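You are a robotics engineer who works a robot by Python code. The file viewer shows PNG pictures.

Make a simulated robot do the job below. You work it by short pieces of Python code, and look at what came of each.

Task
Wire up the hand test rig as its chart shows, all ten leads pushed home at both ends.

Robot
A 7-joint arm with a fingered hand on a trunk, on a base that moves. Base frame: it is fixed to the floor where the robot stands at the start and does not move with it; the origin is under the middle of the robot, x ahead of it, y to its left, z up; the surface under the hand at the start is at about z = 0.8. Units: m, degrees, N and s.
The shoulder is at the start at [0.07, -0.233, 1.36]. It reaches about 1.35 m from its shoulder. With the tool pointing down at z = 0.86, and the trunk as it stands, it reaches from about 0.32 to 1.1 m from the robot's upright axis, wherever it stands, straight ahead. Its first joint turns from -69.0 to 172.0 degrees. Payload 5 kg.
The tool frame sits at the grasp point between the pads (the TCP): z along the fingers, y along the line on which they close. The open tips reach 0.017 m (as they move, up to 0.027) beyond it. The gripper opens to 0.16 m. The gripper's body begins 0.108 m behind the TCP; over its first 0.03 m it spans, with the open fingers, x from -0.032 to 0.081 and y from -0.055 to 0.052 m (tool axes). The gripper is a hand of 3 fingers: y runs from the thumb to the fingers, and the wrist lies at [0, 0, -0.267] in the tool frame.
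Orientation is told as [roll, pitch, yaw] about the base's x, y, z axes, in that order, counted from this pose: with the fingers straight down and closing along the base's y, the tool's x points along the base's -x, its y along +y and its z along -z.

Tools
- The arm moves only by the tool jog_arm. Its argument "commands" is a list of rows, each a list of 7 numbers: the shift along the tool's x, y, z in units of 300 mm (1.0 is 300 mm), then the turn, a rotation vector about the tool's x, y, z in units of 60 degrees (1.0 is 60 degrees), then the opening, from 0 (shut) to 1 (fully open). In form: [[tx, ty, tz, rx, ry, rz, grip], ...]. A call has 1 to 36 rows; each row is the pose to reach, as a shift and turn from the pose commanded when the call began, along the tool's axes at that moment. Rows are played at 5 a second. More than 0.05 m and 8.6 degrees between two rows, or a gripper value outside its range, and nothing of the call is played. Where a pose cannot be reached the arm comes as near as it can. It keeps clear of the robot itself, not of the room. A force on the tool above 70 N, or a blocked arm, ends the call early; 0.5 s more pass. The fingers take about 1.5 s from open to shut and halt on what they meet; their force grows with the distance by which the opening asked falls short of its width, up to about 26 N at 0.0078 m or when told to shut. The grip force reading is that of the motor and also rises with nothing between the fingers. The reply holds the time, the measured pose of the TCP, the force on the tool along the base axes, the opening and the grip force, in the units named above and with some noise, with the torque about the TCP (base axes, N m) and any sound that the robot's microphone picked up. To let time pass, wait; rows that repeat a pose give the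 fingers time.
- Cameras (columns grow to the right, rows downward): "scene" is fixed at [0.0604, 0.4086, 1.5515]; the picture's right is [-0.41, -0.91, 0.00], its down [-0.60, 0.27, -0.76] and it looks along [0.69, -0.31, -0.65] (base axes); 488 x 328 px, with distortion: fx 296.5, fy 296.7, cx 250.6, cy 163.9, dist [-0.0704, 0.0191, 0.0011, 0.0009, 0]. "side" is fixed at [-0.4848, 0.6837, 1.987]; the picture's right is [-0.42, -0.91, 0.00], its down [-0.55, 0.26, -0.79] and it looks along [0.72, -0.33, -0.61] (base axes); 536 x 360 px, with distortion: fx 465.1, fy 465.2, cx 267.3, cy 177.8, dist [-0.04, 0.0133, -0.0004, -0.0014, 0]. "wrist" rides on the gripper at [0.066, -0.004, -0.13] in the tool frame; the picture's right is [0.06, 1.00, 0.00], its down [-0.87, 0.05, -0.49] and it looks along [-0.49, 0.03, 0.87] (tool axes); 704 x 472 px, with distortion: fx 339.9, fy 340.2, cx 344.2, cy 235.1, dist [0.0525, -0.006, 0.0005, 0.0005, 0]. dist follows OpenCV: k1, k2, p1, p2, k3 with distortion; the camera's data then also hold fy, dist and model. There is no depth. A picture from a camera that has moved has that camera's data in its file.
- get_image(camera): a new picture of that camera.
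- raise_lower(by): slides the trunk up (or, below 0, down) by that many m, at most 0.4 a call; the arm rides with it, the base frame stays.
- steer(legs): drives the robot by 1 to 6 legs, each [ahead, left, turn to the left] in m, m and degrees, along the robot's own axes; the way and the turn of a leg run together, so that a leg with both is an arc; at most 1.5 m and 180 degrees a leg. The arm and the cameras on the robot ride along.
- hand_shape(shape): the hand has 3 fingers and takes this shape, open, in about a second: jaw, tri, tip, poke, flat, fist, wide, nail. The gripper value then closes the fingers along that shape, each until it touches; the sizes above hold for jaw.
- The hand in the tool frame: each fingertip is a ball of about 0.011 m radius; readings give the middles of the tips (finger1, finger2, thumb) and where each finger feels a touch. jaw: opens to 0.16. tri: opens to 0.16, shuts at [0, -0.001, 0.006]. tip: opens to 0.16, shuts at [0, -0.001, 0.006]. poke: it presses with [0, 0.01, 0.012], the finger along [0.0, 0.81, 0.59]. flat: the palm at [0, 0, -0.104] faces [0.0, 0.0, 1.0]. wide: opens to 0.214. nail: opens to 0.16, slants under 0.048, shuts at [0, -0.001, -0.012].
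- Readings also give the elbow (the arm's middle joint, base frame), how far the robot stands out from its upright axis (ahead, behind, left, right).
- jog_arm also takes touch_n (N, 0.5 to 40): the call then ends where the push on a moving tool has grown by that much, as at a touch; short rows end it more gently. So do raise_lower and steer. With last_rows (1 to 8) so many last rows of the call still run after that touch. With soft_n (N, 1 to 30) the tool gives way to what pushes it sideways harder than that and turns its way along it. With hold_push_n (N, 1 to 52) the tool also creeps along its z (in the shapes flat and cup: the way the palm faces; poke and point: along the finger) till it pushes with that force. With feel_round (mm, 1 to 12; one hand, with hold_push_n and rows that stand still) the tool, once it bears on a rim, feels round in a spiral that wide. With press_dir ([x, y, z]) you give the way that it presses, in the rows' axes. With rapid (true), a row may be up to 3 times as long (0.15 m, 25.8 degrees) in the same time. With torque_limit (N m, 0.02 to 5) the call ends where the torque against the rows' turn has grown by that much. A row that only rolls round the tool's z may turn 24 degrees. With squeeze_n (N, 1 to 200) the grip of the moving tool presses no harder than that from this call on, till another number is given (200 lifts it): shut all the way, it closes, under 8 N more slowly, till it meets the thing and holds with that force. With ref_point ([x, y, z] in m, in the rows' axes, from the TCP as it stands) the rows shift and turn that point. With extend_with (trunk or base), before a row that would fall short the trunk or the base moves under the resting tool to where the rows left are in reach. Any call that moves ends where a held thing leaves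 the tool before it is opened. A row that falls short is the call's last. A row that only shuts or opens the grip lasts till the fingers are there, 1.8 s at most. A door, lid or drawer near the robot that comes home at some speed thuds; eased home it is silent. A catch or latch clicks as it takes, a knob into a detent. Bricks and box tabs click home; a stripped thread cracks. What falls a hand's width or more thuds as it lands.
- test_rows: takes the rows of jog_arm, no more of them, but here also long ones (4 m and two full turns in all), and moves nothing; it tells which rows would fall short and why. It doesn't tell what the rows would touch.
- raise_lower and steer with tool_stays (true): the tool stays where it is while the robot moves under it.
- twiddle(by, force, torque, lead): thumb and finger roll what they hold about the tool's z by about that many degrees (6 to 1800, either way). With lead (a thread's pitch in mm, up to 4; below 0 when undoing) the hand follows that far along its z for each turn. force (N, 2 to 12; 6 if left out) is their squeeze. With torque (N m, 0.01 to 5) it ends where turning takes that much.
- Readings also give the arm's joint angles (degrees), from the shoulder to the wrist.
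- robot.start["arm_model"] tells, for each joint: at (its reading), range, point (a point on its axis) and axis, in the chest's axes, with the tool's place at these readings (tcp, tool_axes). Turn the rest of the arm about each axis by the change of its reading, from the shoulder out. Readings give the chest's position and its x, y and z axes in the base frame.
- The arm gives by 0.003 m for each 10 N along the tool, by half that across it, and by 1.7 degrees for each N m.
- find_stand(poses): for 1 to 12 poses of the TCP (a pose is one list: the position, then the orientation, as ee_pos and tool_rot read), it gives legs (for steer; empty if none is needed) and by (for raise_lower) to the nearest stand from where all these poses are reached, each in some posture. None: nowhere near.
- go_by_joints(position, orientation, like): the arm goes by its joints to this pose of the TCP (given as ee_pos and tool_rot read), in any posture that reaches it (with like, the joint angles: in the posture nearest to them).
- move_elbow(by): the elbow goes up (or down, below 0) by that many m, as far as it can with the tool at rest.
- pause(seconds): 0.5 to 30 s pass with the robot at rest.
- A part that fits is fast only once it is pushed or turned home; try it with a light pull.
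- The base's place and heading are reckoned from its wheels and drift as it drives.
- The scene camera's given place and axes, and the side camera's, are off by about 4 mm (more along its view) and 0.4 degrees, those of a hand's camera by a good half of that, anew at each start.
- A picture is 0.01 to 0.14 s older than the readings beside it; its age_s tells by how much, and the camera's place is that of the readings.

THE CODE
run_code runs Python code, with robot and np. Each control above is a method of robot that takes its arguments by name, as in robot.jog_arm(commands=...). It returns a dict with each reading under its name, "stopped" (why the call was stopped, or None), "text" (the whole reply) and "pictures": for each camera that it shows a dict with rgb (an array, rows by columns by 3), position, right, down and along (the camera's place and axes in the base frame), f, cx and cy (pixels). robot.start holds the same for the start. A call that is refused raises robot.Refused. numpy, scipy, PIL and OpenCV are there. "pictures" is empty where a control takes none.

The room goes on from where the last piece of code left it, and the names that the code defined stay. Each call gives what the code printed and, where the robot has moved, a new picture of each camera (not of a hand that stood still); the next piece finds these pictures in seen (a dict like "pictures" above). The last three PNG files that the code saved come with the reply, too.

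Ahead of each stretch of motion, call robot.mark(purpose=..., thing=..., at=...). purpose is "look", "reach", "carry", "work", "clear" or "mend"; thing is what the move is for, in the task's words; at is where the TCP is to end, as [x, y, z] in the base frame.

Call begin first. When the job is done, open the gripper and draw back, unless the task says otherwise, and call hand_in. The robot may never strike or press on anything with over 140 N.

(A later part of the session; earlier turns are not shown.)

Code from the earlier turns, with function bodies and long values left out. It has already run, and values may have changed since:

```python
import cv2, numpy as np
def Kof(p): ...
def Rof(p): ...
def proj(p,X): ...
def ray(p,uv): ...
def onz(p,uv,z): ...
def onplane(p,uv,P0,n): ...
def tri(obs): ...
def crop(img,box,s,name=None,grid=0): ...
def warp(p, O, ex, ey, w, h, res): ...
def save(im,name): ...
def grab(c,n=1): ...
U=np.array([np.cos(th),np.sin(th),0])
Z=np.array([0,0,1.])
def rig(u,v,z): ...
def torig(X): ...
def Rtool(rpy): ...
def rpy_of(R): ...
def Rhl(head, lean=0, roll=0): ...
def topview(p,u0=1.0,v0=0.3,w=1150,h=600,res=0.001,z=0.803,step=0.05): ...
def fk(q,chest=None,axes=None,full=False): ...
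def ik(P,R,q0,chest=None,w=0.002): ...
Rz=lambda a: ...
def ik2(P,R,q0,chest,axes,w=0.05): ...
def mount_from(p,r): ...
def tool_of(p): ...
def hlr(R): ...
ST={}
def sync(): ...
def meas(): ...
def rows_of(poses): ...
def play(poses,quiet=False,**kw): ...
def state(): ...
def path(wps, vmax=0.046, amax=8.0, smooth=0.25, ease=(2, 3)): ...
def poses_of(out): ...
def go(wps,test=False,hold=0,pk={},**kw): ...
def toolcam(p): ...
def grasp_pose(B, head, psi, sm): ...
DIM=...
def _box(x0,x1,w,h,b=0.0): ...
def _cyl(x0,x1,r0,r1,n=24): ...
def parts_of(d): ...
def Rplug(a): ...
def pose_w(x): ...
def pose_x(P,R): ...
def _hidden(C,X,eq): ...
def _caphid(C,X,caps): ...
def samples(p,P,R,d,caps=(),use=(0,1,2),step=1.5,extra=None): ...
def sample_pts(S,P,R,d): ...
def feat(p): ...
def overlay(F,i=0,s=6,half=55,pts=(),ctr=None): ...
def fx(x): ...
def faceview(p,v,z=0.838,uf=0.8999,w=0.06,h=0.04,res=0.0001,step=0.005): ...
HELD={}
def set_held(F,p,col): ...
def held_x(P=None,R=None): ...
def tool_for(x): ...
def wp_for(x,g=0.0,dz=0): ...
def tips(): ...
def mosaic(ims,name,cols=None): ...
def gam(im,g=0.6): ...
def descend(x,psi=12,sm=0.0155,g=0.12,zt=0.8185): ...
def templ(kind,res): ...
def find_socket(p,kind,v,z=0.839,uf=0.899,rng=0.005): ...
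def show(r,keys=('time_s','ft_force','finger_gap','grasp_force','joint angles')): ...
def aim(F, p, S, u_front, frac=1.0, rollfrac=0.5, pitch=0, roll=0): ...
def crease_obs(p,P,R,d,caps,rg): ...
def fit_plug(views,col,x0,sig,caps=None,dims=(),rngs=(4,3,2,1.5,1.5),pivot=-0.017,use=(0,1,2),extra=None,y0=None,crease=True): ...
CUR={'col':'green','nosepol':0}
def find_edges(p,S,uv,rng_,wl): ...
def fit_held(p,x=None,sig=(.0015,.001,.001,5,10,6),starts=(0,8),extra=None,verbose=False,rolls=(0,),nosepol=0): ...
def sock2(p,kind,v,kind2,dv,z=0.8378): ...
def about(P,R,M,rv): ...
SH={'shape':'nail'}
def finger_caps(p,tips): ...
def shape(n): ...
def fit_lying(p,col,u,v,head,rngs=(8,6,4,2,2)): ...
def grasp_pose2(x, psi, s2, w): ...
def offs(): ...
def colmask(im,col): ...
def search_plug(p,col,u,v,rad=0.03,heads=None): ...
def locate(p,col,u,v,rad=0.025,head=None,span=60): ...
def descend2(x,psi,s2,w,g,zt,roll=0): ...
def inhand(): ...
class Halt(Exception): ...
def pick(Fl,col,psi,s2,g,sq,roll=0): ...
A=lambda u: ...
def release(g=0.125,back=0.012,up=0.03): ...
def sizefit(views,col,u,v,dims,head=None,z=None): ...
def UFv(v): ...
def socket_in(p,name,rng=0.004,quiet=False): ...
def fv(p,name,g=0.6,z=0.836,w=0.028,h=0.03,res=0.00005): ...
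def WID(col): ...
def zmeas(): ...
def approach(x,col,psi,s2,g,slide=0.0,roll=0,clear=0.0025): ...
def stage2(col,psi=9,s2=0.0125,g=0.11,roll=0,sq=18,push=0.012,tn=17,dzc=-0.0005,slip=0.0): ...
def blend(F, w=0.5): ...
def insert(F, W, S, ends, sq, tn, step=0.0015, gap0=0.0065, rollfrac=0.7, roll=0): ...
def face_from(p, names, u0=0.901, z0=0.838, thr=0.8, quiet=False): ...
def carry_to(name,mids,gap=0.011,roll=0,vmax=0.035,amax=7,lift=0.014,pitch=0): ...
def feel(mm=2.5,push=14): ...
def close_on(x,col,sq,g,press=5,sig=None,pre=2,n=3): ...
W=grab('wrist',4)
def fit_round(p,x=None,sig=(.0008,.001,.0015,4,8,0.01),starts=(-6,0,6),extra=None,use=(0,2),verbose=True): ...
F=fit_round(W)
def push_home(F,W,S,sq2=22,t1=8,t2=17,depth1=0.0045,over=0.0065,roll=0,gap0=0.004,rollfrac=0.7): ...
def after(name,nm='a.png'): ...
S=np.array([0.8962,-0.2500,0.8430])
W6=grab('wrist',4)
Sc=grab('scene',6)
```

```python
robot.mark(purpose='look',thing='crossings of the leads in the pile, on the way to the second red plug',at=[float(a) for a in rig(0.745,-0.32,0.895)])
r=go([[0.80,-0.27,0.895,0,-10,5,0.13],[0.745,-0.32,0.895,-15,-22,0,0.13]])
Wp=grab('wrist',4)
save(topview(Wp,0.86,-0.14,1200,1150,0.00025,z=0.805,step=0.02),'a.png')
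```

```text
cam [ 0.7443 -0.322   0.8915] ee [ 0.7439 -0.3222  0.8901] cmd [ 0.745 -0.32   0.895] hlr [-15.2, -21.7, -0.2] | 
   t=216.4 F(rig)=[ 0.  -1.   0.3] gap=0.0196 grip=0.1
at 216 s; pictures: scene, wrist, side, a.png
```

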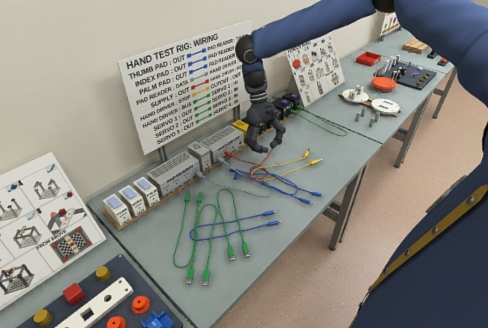

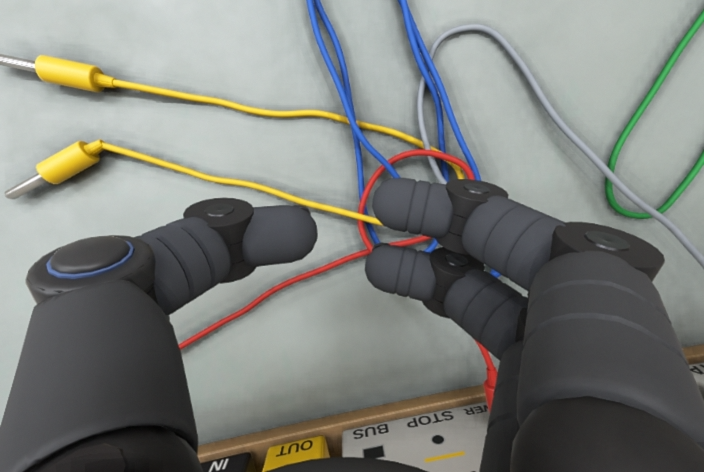

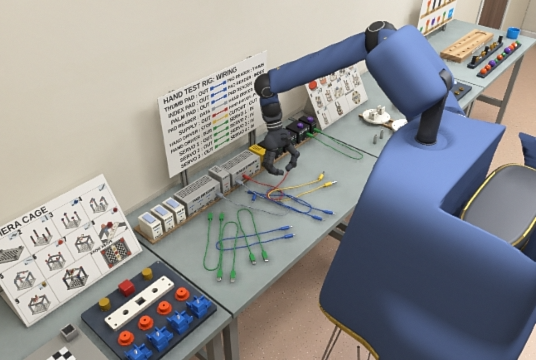

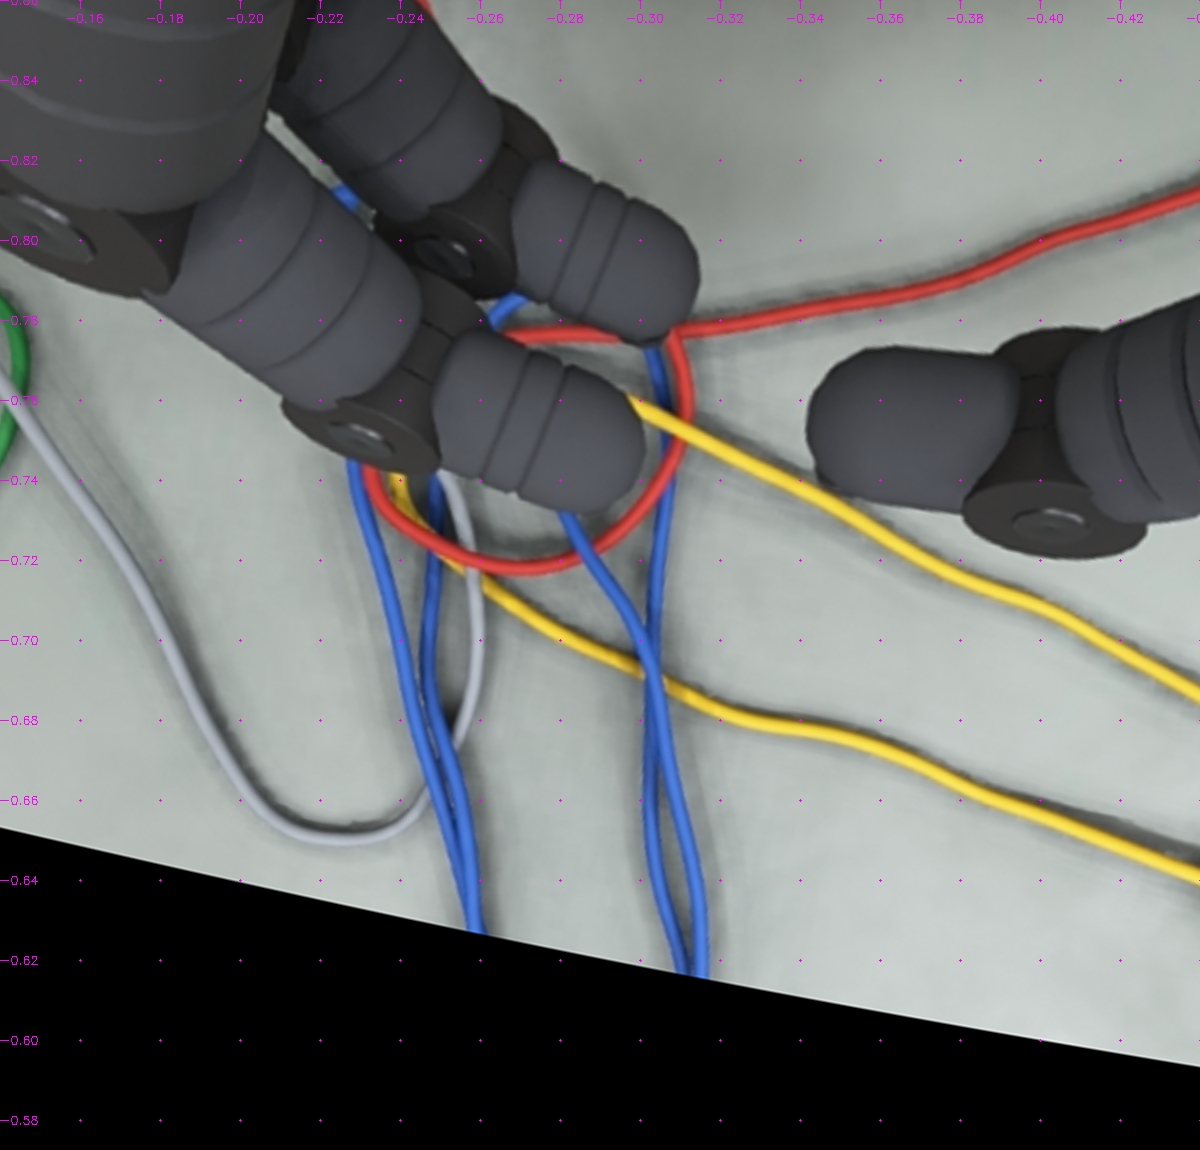

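```python
print(search_plug(Sc,'red',0.825,-0.49,0.03,np.arange(-100,-40,5)))
G,h=grasp_pose2([0.834,-0.505,0,-73],7,0.0125,0.012)
robot.mark(purpose='reach',thing='second plug of the red lead',at=[float(a) for a in rig(G[0],G[1],0.80)])
r=go([[0.79,-0.43,0.875,-50,-6,0,0.13],[G[0]-0.008,G[1],0.845,h,0,0,0.13]])
W=grab('wrist',4)
Fl=locate(W,'red',0.83,-0.495,0.025,-73,30)
save(overlay(Fl),'a.png')
```

```text
(1.0642786026000977, np.float64(0.824990888049557), np.float64(-0.5034376044772385), np.int64(-70))
cam [ 0.8153 -0.4814  0.8417] ee [ 0.8162 -0.4818  0.841 ] cmd [ 0.8177 -0.4807  0.845 ] hlr [-65.9, -0.1, 0.3] | 
   t=218.9 F(rig)=[-0.2 -0.1  0.4] gap=0.0196 grip=0.0 
search [  1.287   0.832  -0.507 -73.   ]
lying [0.8331, -0.5063, 0.8068, -70.9, -0.1, 0.0] score 0.81 n 118
at 219 s; pictures: scene, wrist, side, a.png
```

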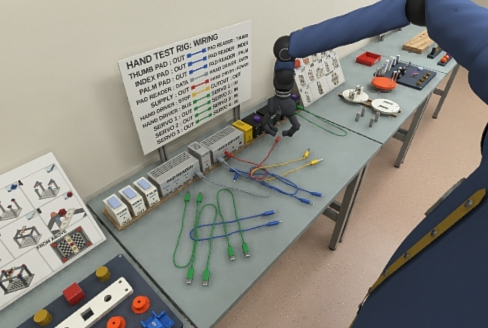

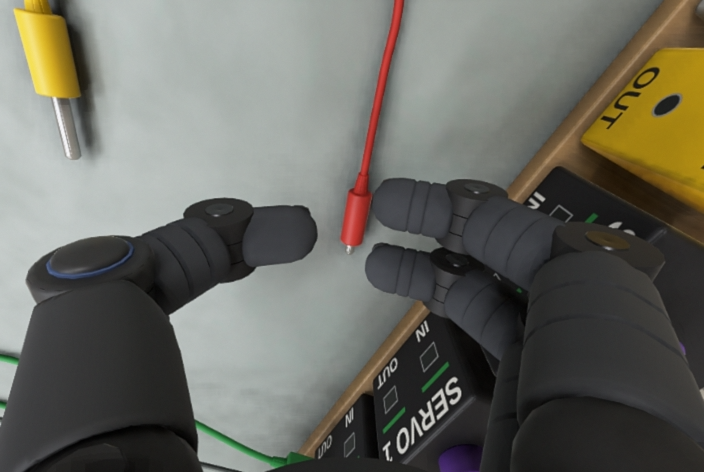

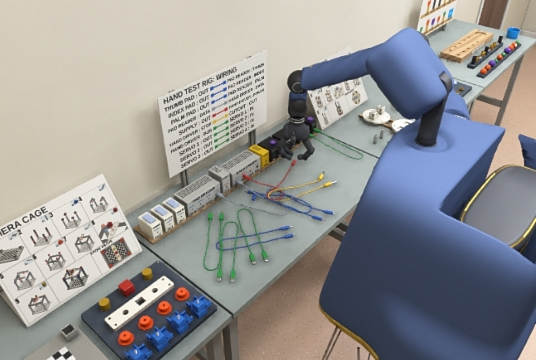

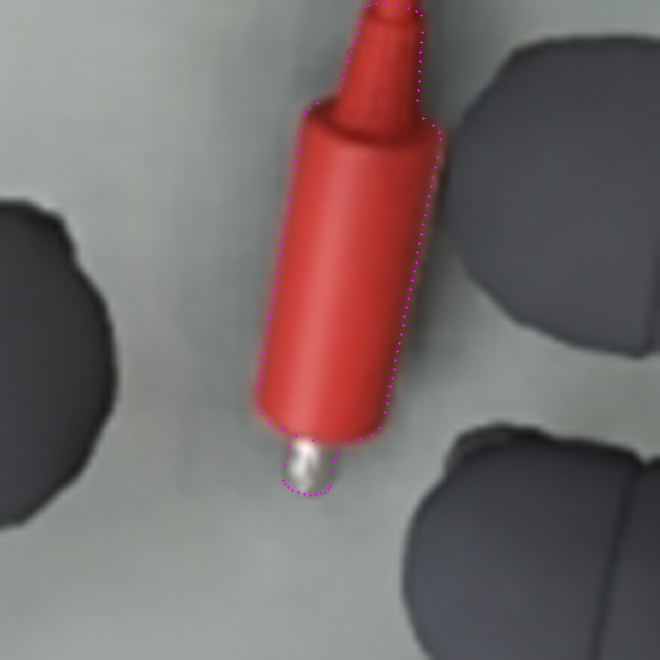

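```python
x=Fl['x'].copy(); g=0.12
G,h=grasp_pose2(x,11,0.0125,0.012); o=offs(); print(G,h,o); G=G+o[:2]; zt=0.7998+o[2]
l=np.array([-np.sin(np.radians(x[3])),np.cos(np.radians(x[3]))])
wp=lambda d,z,ro:[*(G-d*l),zt+z,h,0,ro,g]
r=go([wp(0.0,0.036,12),wp(0.0,0.014,12)],pk=dict(vmax=0.012,ease=(0,1),smooth=0.15),quiet=True)
r=go([wp(0.001,0.007,12),wp(0.008,0.0035,5),wp(0.0135,0.0018,0)],pk=dict(vmax=0.004,amax=3,ease=(0,0)),touch_n=3)
W=grab('wrist',4)
Fl=locate(W,'red',0.82,-0.497,0.02,-70,30)
save(overlay(Fl),'a.png')
print(grasp_pose2(Fl['x'],7,0.0125,0.012))
```

```text
[ 0.82374103 -0.4835111 ] -59.85227327671417 [0.00243024 0.00040961 0.0035627 ]
cam [ 0.8124 -0.4887  0.8016] ee [ 0.8127 -0.4885  0.8019] cmd [ 0.8134 -0.4875  0.8052] hlr [-59.7, -0.0, 0.2] | 
   t=222.1 F(rig)=[ 0.9 -0.3  0.6] gap=0.0189 grip=0.0 
search [  1.257   0.826  -0.51  -70.   ]
lying [0.8268, -0.5076, 0.8066, -67.9, -0.9, 0.1] score 0.79 n 132
(array([ 0.81638705, -0.48414549]), np.float64(-60.853606817743355))
at 222 s; pictures: scene, wrist, side, a.png
```

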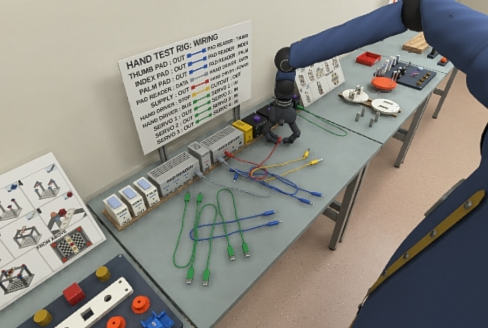

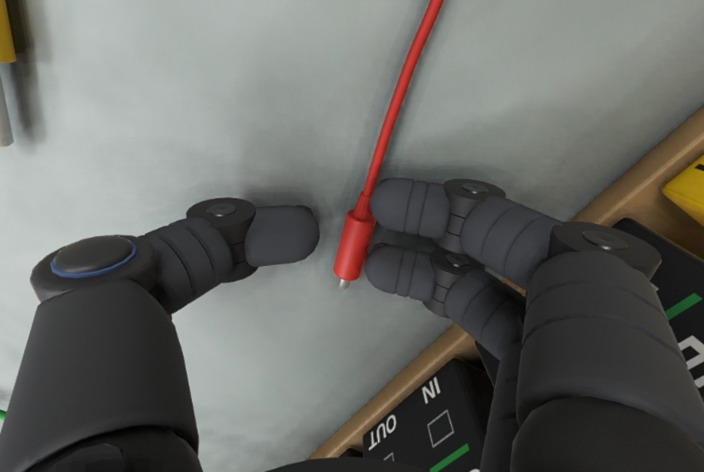

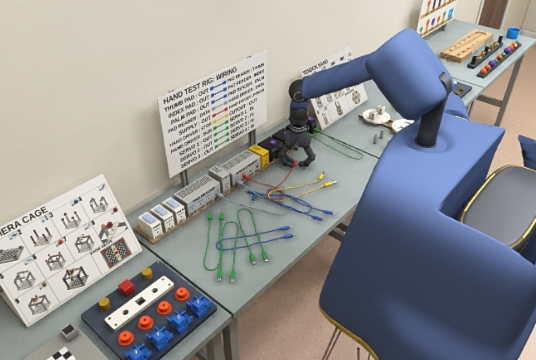

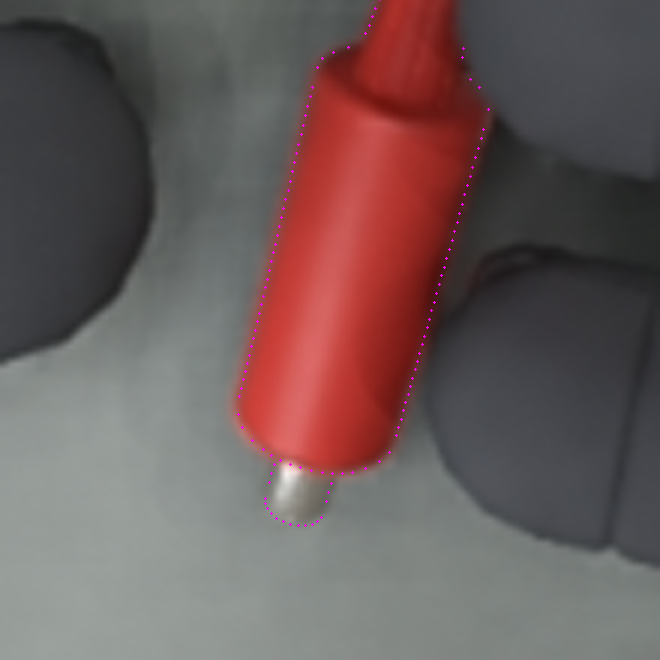

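```python
def settle(x,col,psi,s2,g,keep_lat=True):
    G,h=grasp_pose2(x,psi,s2,WID(col)); s=state(); h+=360*np.round((s[3]-h)/360); o=offs(); d=G-torig(meas()[0])[:2]
    f=np.array([np.cos(np.radians(x[3])),np.sin(np.radians(x[3]))])
    if keep_lat: d=f*(d@f)
    Gc=s[:2]+d; zt=0.7998+o[2] if SH['shape']=='nail' else 0.819+o[2]
    r=go([[*Gc,min(s[2],zt+0.002),h,0,0,g],[*Gc,zt-0.005,h,0,0,g]],pk=dict(vmax=0.003,ease=(0,0),smooth=0.1),touch_n=2.5)
    if zmeas()>zt-o[2]+0.0025: raise Halt('high')
x=Fl['x'].copy(); x[4]=0; x[5]=0
settle(x,'red',7.5,0.0125,g)
x[:2]-=0.005*l
Fg=close_on(x,'red',16,g)
save(overlay(Fg),'a.png')
ih=inhand()
if not(-14.5<ih[1][0]<-10.5 and Fg['score']>0.5 and ST['r']['grasp_force']>12): raise Halt('check grasp')
r=carry_to('supply',[[0.80,-0.46,0.85,-55,0,0,0],[0.775,-0.33,0.885,-20,0,0,0],[0.785,-0.19,0.875,5,0,0,0]],roll=0,vmax=0.036)
W=grab('wrist',4); print('pred',fx(held_x()))
F=fit_round(W); S,c=socket_in(W,'supply')
mosaic([overlay(F,pts=[F['P']+F['R'][:,0]*F['d']['nL']]),fv(W,'supply',w=0.04,h=0.033,z=0.838)],'b.png',2)
```

```text
cam [ 0.8115 -0.4872  0.7996] ee [ 0.8126 -0.4859  0.7982] cmd [ 0.8115 -0.4872  0.7996] hlr [-60.2, -0.1, 0.2] | stopped in row 4: the force on the tool changed by as much as was aske
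   t=223.6 F(rig)=[0.7 0.3 1.2] gap=0.0195 grip=0.3 > touch: [-, -, [0.0001, -0.0218, -0.0014]]
cam [ 0.8123 -0.4863  0.7995] ee [ 0.8136 -0.4853  0.7975] cmd [ 0.8123 -0.4863  0.7995] hlr [-60.2, -0.1, 0.4] | 
   t=225.6 F(rig)=[-0.   1.2  3.6] gap=0.0061 grip=16.3 > mean force: [0.26, 0.46, 3.78] > touch: [[0.0144, 0.0056, -0.0077], [-0.0145, 0.0056, -0.009], [-0.0014, -0.0062, -0.0111]]
grasped [0.8224, -0.5107, 0.8074, -67.4, 1.6, -0.0] score 0.82 [[-43.3, 10.2, 5.2], [-12.7, 13.4, 4.0], [-24.1, -13.7, 7.3]]
cam [ 0.8483 -0.1528  0.8301] ee [ 0.8485 -0.152   0.8314] cmd [ 0.8496 -0.153   0.8348] hlr [7.5, -2.1, 0.5] | 
   t=229.9 F(rig)=[-4.4 -0.4  1.4] gap=0.0054 grip=16.2 > touch: [[0.0137, 0.0034, -0.0093], [-0.0134, 0.0041, -0.0098], [-0.001, -0.006, -0.0121]]
pred [0.8755, -0.1525, 0.8371, 0.3, -0.4, -0.2]
    [0.8754, -0.1524, 0.8371, 0.9, -0.3, -0.2] 0.88 54
    [0.8754, -0.1524, 0.8371, 0.8, -0.1, -0.2] 0.88 54
    [0.8754, -0.1524, 0.8371, 0.8, -0.0, -0.2] 0.87 54
fit [0.8754, -0.1524, 0.8371, 0.9, -0.3, -0.2] score 0.88 n 54 W 12.4 tip [ 0.8836 -0.1523  0.8371]
socket supply [ 0.8961 -0.153   0.8412] in plane [ 0.8954 -0.1531  0.842 ] match 0.97
at 231 s; pictures: scene, wrist, side, a.png, b.png
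```

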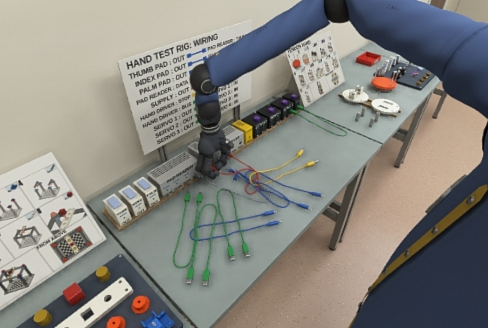

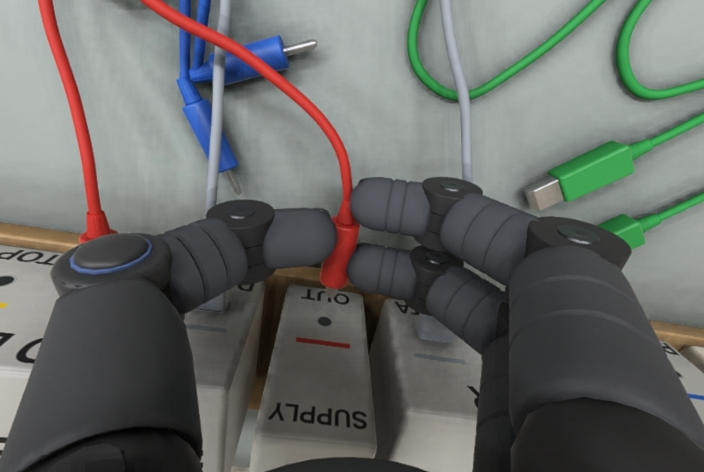

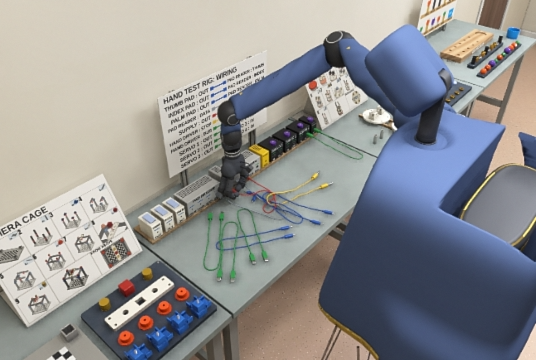

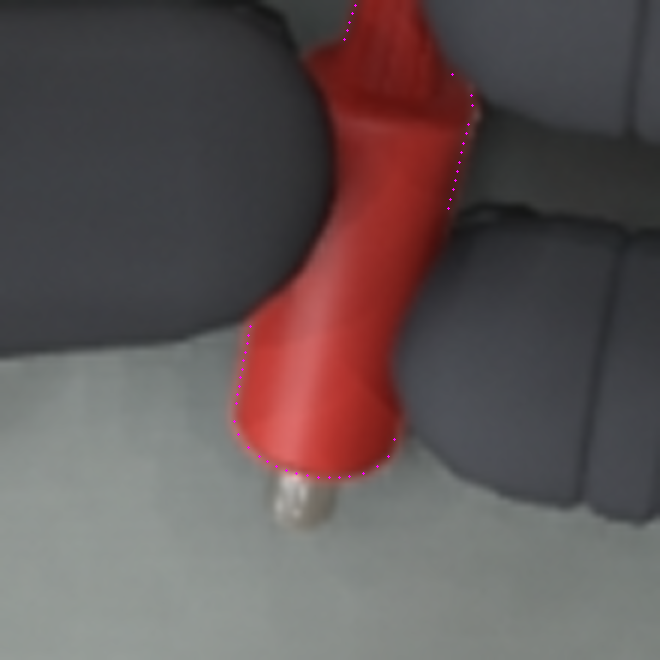

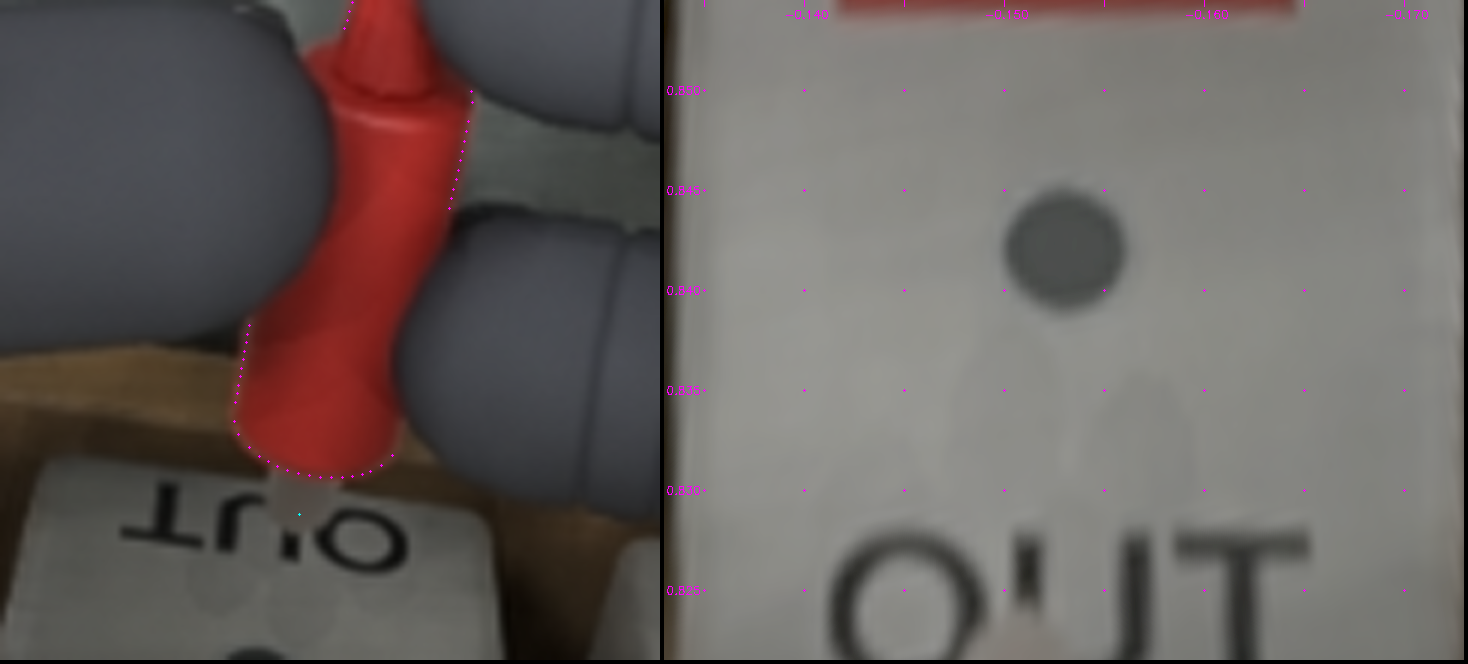

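```python
def push_home(F,W,S,sq2=22,t1=8,t2=17,depth1=0.0045,over=0.0065,roll=0,gap0=0.004,rollfrac=0.7,risefirst=False):
    nL=DIM[HELD['col']]['nL']; u0=F['x'][0]-S[0]; u1=max(-nL-gap0,u0+0.001)
    Pe,Re=aim(F,W,S,S[0],rollfrac=rollfrac,roll=roll); ST['home']=(Pe,Re)
    robot.mark(purpose='work',thing='push the %s plug home'%HELD['col'],at=[float(a) for a in Pe])
    us=[u1,u1+0.0015]+list(np.arange(u1+0.003,-nL+depth1+1e-6,0.0015))
    if u1-u0>0.004: us=[u1-0.002]+us
    if risefirst: us=[u0,u0+0.003]+[u for u in us if u>u0+0.004]
    Pm0=tool_of(W)[0]
    r=play([(Pe+u*U,Re,0.0) for u in us],touch_n=t1)
    ST['snap']='snap' in r['text'] or 'click' in r['text']
    left=lambda:(S[0]-F['x'][0]-(0.5*(meas()[0]+ST['r']['ee_pos'])-Pm0)@U)*1000
    print('left to go %.1f mm'%left())
    if r['stopped']: return r
    st=0.0015 if nL<0.012 else 0.002
    r=play([(Pe+u*U,Re,0.0) for u in np.arange(us[-1]+st,over+1e-6,st)],touch_n=t2,squeeze_n=sq2)
    ST['snap']|='snap' in r['text'] or 'click' in r['text']; print('left to go %.1f mm'%left()); return r
S=np.array([0.8957,-0.1530,0.8417])
r=push_home(F,W,S,roll=0,risefirst=True,t1=7)
W2=after('supply')
```

```text
cam [ 0.863  -0.1539  0.8357] ee [ 0.8646 -0.1525  0.8335] cmd [ 0.8652 -0.1532  0.8393] hlr [6.4, -1.4, 0.4] | 
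   t=233.1 F(rig)=[-1.1 -1.  -0.1] gap=0.0053 grip=15.6 > touch: [[0.0142, 0.004, -0.0096], [-0.0137, 0.0044, -0.0096], [-0.0006, -0.006, -0.0108]]
left to go 5.4 mm
cam [ 0.873  -0.1545  0.8344] ee [ 0.8728 -0.155   0.8338] cmd [ 0.8757 -0.1532  0.8393] hlr [6.4, -1.4, 0.4] | 
   t=235.2 F(rig)=[-8.8 -0.4  0. ] gap=0.0022 grip=21.6 > touch: [[0.0128, 0.0031, -0.0049], [-0.0135, 0.0051, -0.0073], [-0.0038, -0.0064, -0.0061]] > heard: snap
left to go -3.7 mm
at 236 s; pictures: scene, wrist, side, a.png
```

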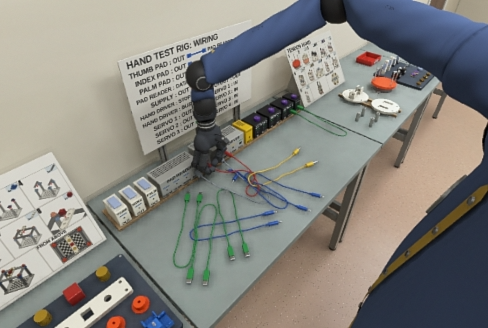

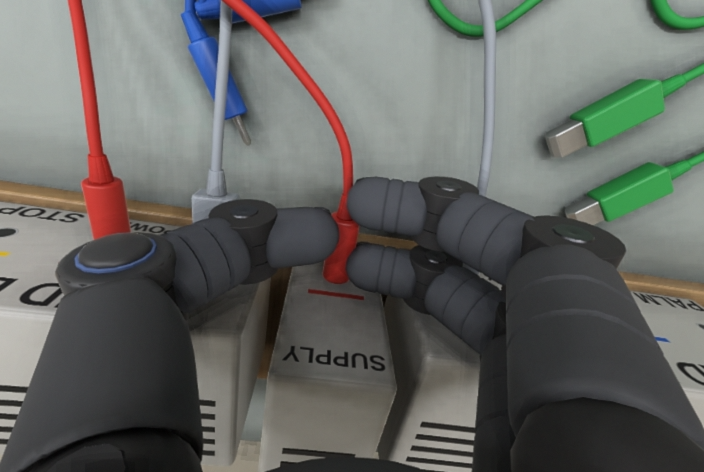

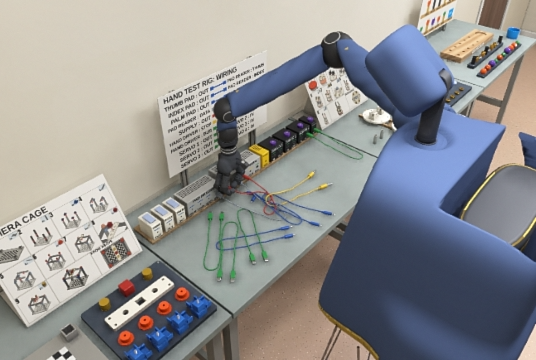

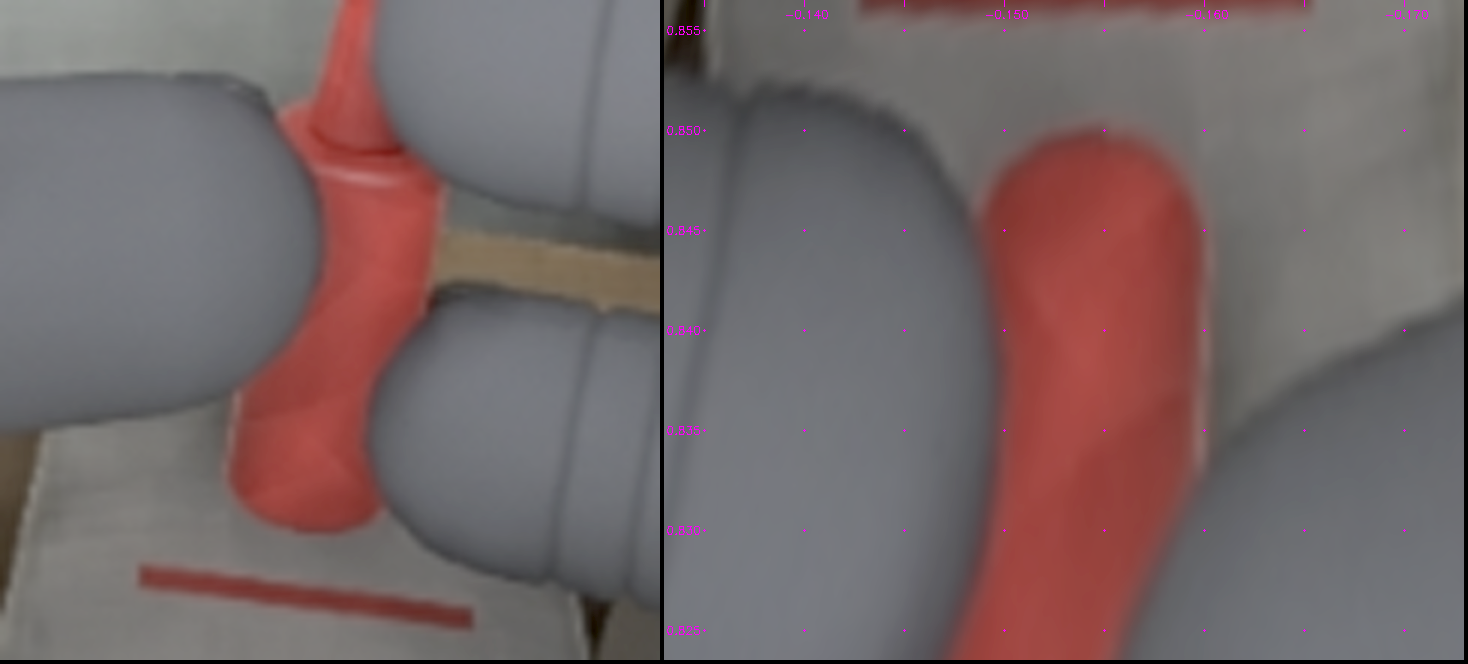

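```python
def release2(back=0.025,up=0.04,gend=0.13,name=None):
    Fr=torig(ST['r']['ft_force']); P0=ST['P']+U*min(0,Fr[0]*0.0003); Rr=ST['R']
    robot.mark(purpose='clear',thing=name or '%s lead plug'%HELD['col'],at=[float(a) for a in P0-back*U+up*Z])
    g0=0.06 if HELD['col']!='yellow' else 0.08
    st=[(0,0,0.0),(0.0005,0.001,g0),(0.001,0.003,g0+0.022),(0.002,0.007,g0+0.044),(0.006,0.015,gend),(back*0.7,up*0.7,gend),(back,up,gend)]
    return play([(P0-b*U+z*Z,Rr,g) for b,z,g in st])
r=release2(name='red lead plug in SUPPLY OUT',gend=0.135)
W6=grab('wrist',4); Sc=grab('scene',6)
mosaic([topview(Sc,0.93,-0.05,1200,900,0.0005,z=0.806)],'b.png',1)
print(search_plug(Sc,'yellow',0.72,-0.50,0.04)); print(search_plug(Sc,'yellow',0.63,-0.47,0.03))
```

```text
cam [ 0.8457 -0.1519  0.8741] ee [ 0.8479 -0.1523  0.8732] cmd [ 0.8481 -0.1532  0.8793] hlr [6.2, -1.3, 0.4] | 
   t=238.0 F(rig)=[-0.6 -0.2  0.1] gap=0.0201 grip=0.1 
(1.1512248516082764, np.float64(0.7145107636714486), np.float64(-0.48289406641027327), np.int64(-78))
(1.0791974067687988, np.float64(0.6228892363285514), np.float64(-0.4535940664102732), np.int64(-102))
at 238 s; pictures: scene, wrist, side, b.png
```

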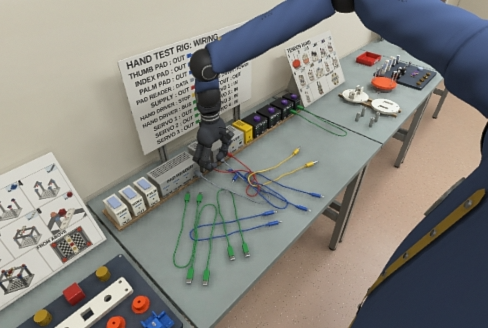

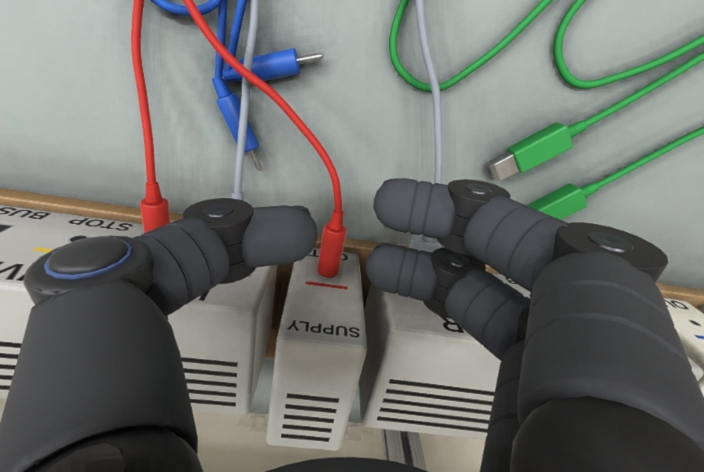

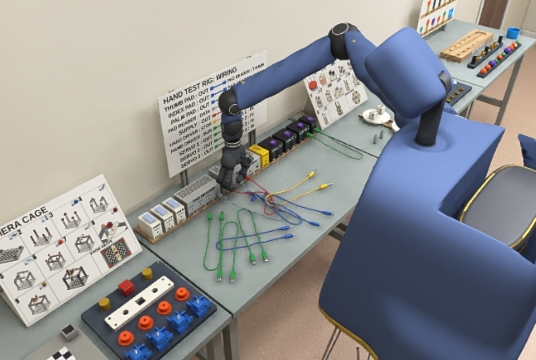

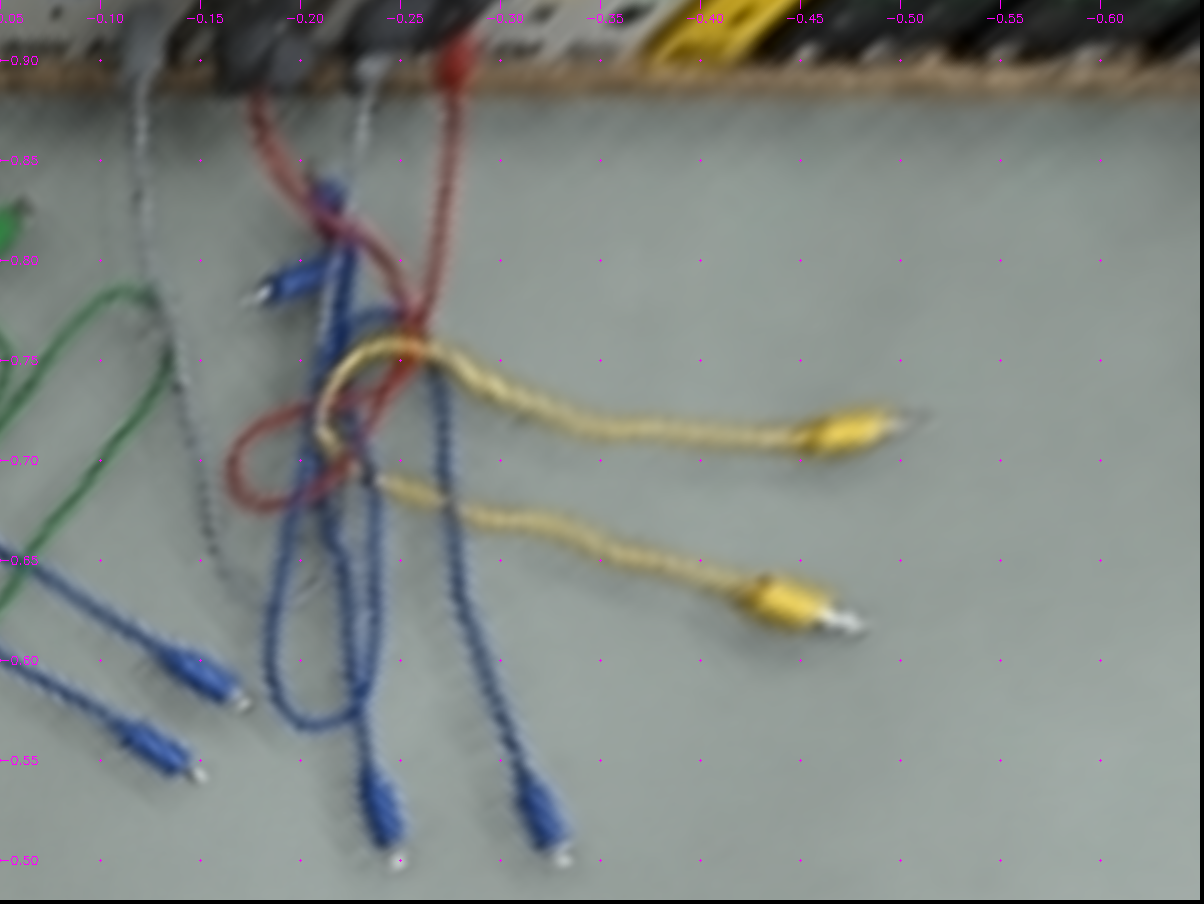

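```python
def hover(x,col,psi,s2,g,mids,z=0.845,thing=None):
    G,h=grasp_pose2(x,psi,s2,WID(col)); o=offs()
    robot.mark(purpose='reach',thing=thing or '%s lead plug'%col,at=[float(a) for a in rig(G[0],G[1],0.80 if SH['shape']=='nail' else 0.819)])
    r=go(list(mids)+[[G[0],G[1],z+o[2]*0.7,h,0,0,g]]); return grab('wrist',4)
W=hover([0.717,-0.488,0,-80],'yellow',8,0.0125,0.15,[[0.80,-0.21,0.895,-8,0,0,0.15],[0.73,-0.39,0.885,-55,0,0,0.15]],thing='first plug of the yellow lead')
Fl=locate(W,'yellow',0.714,-0.475,0.025,-80,30)
Fd=fit_plug([W],'yellow',Fl['x'],[.004,.004,.0003,8,1,.01],caps=[finger_caps(W,tips())],rngs=(4,3,2,2),dims=('L','W','nL','nW','rL','r0','r1')); print(fx(Fd['x']),Fd['score'],{k:round(float(v)*1e3,2) for k,v in Fd['d'].items() if k!='k'})
save(overlay(Fd,half=70,s=5,ctr=proj(W,Fd['P'])),'a.png')
```

```text
cam [ 0.7099 -0.464   0.8454] ee [ 0.7105 -0.4641  0.8451] cmd [ 0.7117 -0.4634  0.8489] hlr [-71.8, -0.1, -0.2] | 
   t=240.9 F(rig)=[-0.2 -0.4  0.1] gap=0.0225 grip=0.1 
search [  1.263   0.72   -0.487 -85.   ]
lying [0.7215, -0.4853, 0.8077, -81.4, -1.5, 0.0] score 0.42 n 164
[0.7218, -0.4859, 0.8077, -81.0, -1.7, 0.0] 0.7255853829431158 {'L': 28.91, 'W': 14.39, 'nL': 28.96, 'nW': 4.85, 'rL': 10.52, 'r0': 3.99, 'r1': 2.56}
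at 241 s; pictures: scene, wrist, side, a.png
```

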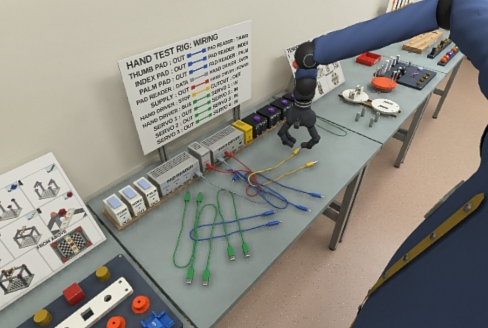

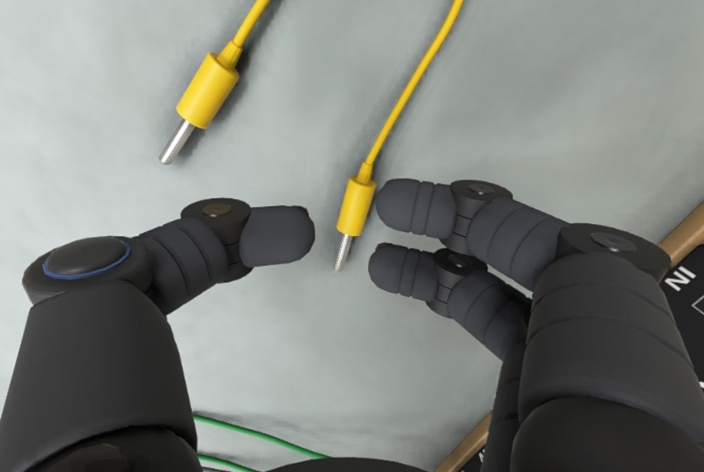

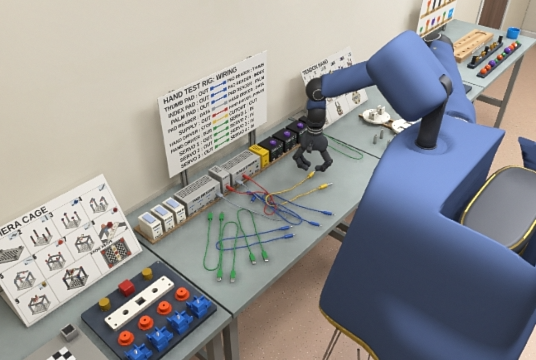

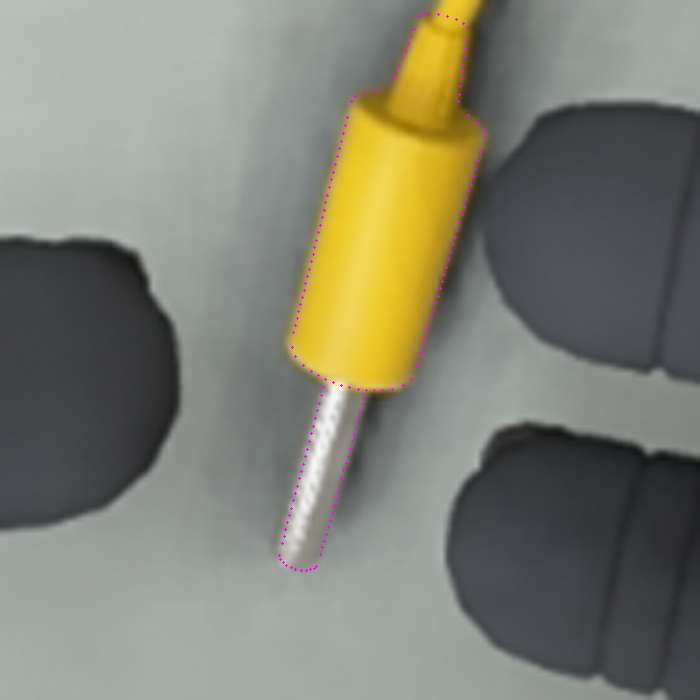

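```python
DIM['yellow'].update(L=0.0289,W=0.0144,nL=0.029,nW=0.0058,rL=0.0104,r0=0.004,r1=0.0026)
b=search_plug(W,'yellow',0.63,-0.45,0.03,np.arange(-130,-70,5)); print(b)
CUR['col']='yellow'; ims=[]
for p0 in (0,-8):
    F2=fit_plug([W],'yellow',[b[1],b[2],0.808,b[3],p0,0],[.004,.004,.001,8,8,.01],rngs=(8,6,4,3,2,2),dims=('nL',),pivot=0); print(fx(F2['x']),round(F2['score'],2),F2['d']['nL']); ims.append(overlay(F2,half=70,s=5,ctr=proj(W,F2['P'])))
    F1=fit_plug([W],'yellow',list(Fd['x'][:4])+[p0,0],[.004,.004,.0005,8,8,.01],rngs=(4,3,2,2),dims=('nL',),pivot=0); print('   this',fx(F1['x']),round(F1['score'],2),F1['d']['nL'])
mosaic(ims,'a.png',2)
```

```text
(1.3162907361984253, np.float64(0.6306578089289442), np.float64(-0.4593785583703564), np.int64(-110))
[0.631, -0.4579, 0.8078, -109.9, -4.5, -0.0] 0.72 0.029153053178128784
   this [0.7216, -0.4859, 0.8076, -81.2, -2.5, 0.0] 0.69 0.028733347524065398
[0.631, -0.4579, 0.8077, -110.1, -5.3, -0.0] 0.7 0.029347718226843716
   this [0.7216, -0.4856, 0.8076, -80.9, -4.2, 0.0] 0.67 0.02833661376754903
at 241 s; pictures: a.png
```

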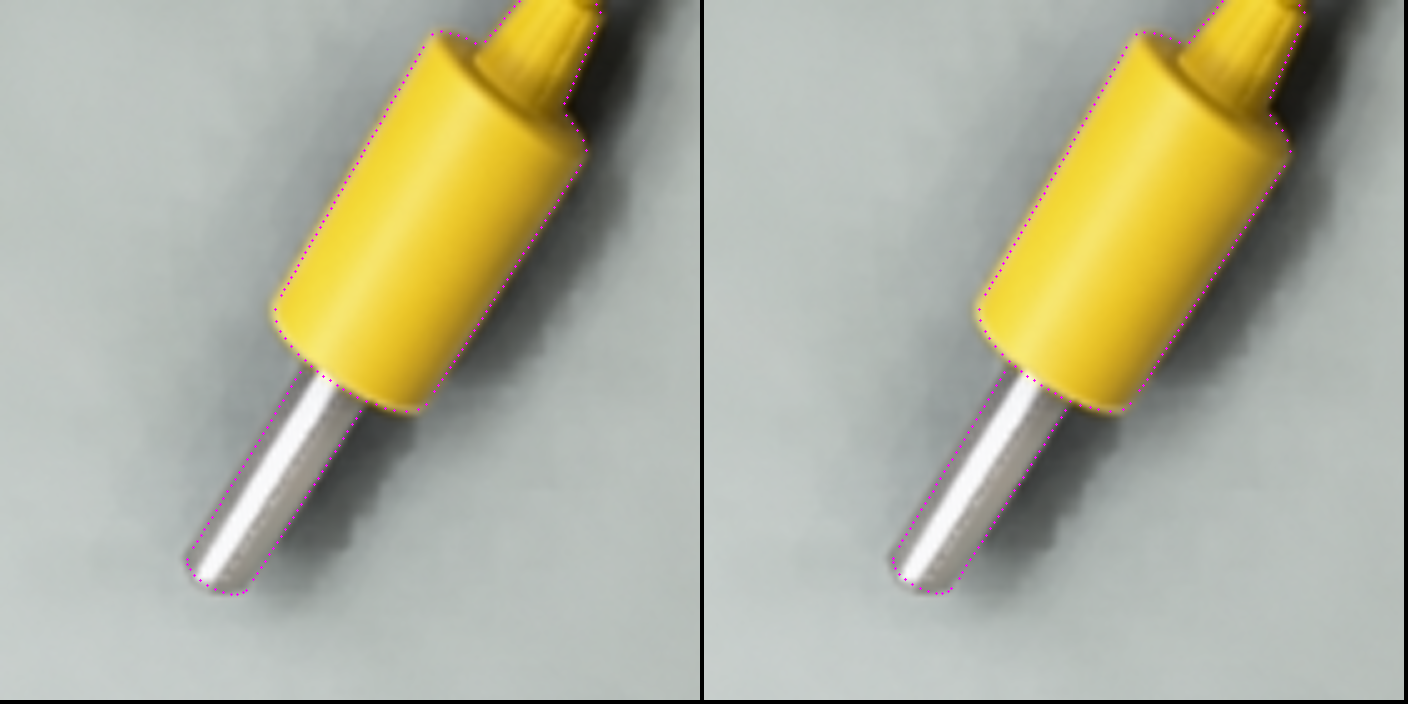

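```python
x=Fd['x'].copy(); x[4]=0; x[2]=0.808; g=0.15
r=approach(x,'yellow',8.5,0.0128,g)
def close_on(x,col,sq,g,press=5,sig=None,pre=2,n=3):
    r=play([(ST['P'],ST['R'],g)]*pre+[(ST['P'],ST['R'],0.0)]*n,squeeze_n=sq,hold_push_n=press)
    W=grab('wrist',3); CUR['col']=col; rnd=DIM[col]['k']=='cyl'
    F=fit_plug([W],col,x,sig or [.003,.003,.0005,5,2,0.01 if rnd else 3],caps=[finger_caps(W,tips())],rngs=(6,4,3,2,2),use=(0,2) if col=='red' else (0,1,2))
    set_held(F,W,col); print('grasped',fx(F['x']),'score %.2f'%F['score'],inhand()); F['W']=W
    return F
Fg=close_on(x,'yellow',16,g)
save(overlay(Fg,half=70,s=5,ctr=proj(Fg['W'],Fg['P'])),'a.png')
ih=inhand()
if not(-15<ih[1][0]<-10.5 and Fg['score']>0.45 and ST['r']['grasp_force']>12): raise Halt('check grasp')
r=carry_to('cutout',[[0.725,-0.455,0.835,-60,0,0,0],[0.765,-0.41,0.845,-15,0,0,0]],roll=0,vmax=0.03,gap=0.010)
W=grab('wrist',4); print('pred',fx(held_x()))
F=fit_round(W,use=(0,1,2),starts=(-4,0,4)); S,c=socket_in(W,'cutout')
mosaic([overlay(F,half=66,s=5,ctr=proj(W,F['P']),pts=[F['P']+F['R'][:,0]*F['d']['nL']]),fv(W,'cutout',w=0.04,h=0.033,z=0.838)],'b.png',2)
```

```text
cam [ 0.7181 -0.4604  0.7991] ee [ 0.72   -0.4619  0.7989] cmd [ 0.7181 -0.4604  0.7991] hlr [-72.3, -0.1, -0.3] | stopped in row 3: the force on the tool changed by as much as was aske
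   t=243.4 F(rig)=[-0.2  0.2  1. ] gap=0.0235 grip=0.1 
cam [ 0.7194 -0.4605  0.7985] ee [ 0.7189 -0.4602  0.7986] cmd [ 0.7194 -0.4605  0.7985] hlr [-72.3, -0.0, -0.2] | 
   t=244.9 F(rig)=[1.9 1.7 5.2] gap=0.0086 grip=14.1 > mean force: [0.26, 0.17, 4.69] > touch: [[0.0141, 0.0106, -0.003], [-0.0153, 0.0109, -0.0049], [-0.0004, -0.0114, -0.0072]]
grasped [0.7237, -0.4864, 0.8072, -79.3, -2.9, 0.0] score 0.58 [[-42.7, 12.5, 0.6], [-13.7, 16.6, 2.1], [-24.6, -17.2, 3.2]]
cam [ 0.8287 -0.3867  0.8309] ee [ 0.8304 -0.387   0.829 ] cmd [ 0.831  -0.3864  0.832 ] hlr [6.8, 3.0, -1.0] | 
   t=249.2 F(rig)=[-0.2 -0.5  0.3] gap=0.0067 grip=16.4 > touch: [[0.0126, 0.0052, -0.0101], [-0.014, 0.006, -0.0096], [-0.0012, -0.0068, -0.0106]]
pred [0.8545, -0.3875, 0.8407, -0.2, 0.2, -0.4]
    [0.8545, -0.3873, 0.841, -1.5, 0.0, -0.4] 0.67 125
    [0.8545, -0.3873, 0.841, -1.5, 0.0, -0.4] 0.67 125
    [0.8544, -0.3874, 0.8423, -2.4, 7.3, -0.4] 0.58 135
fit [0.8545, -0.3873, 0.841, -1.5, 0.0, -0.4] score 0.67 n 125 W 14.3 tip [ 0.8835 -0.3881  0.8411]
socket cutout [ 0.895 -0.387  0.842] in plane [ 0.8958 -0.3869  0.8413] match 0.98
at 250 s; pictures: scene, wrist, side, a.png, b.png
```

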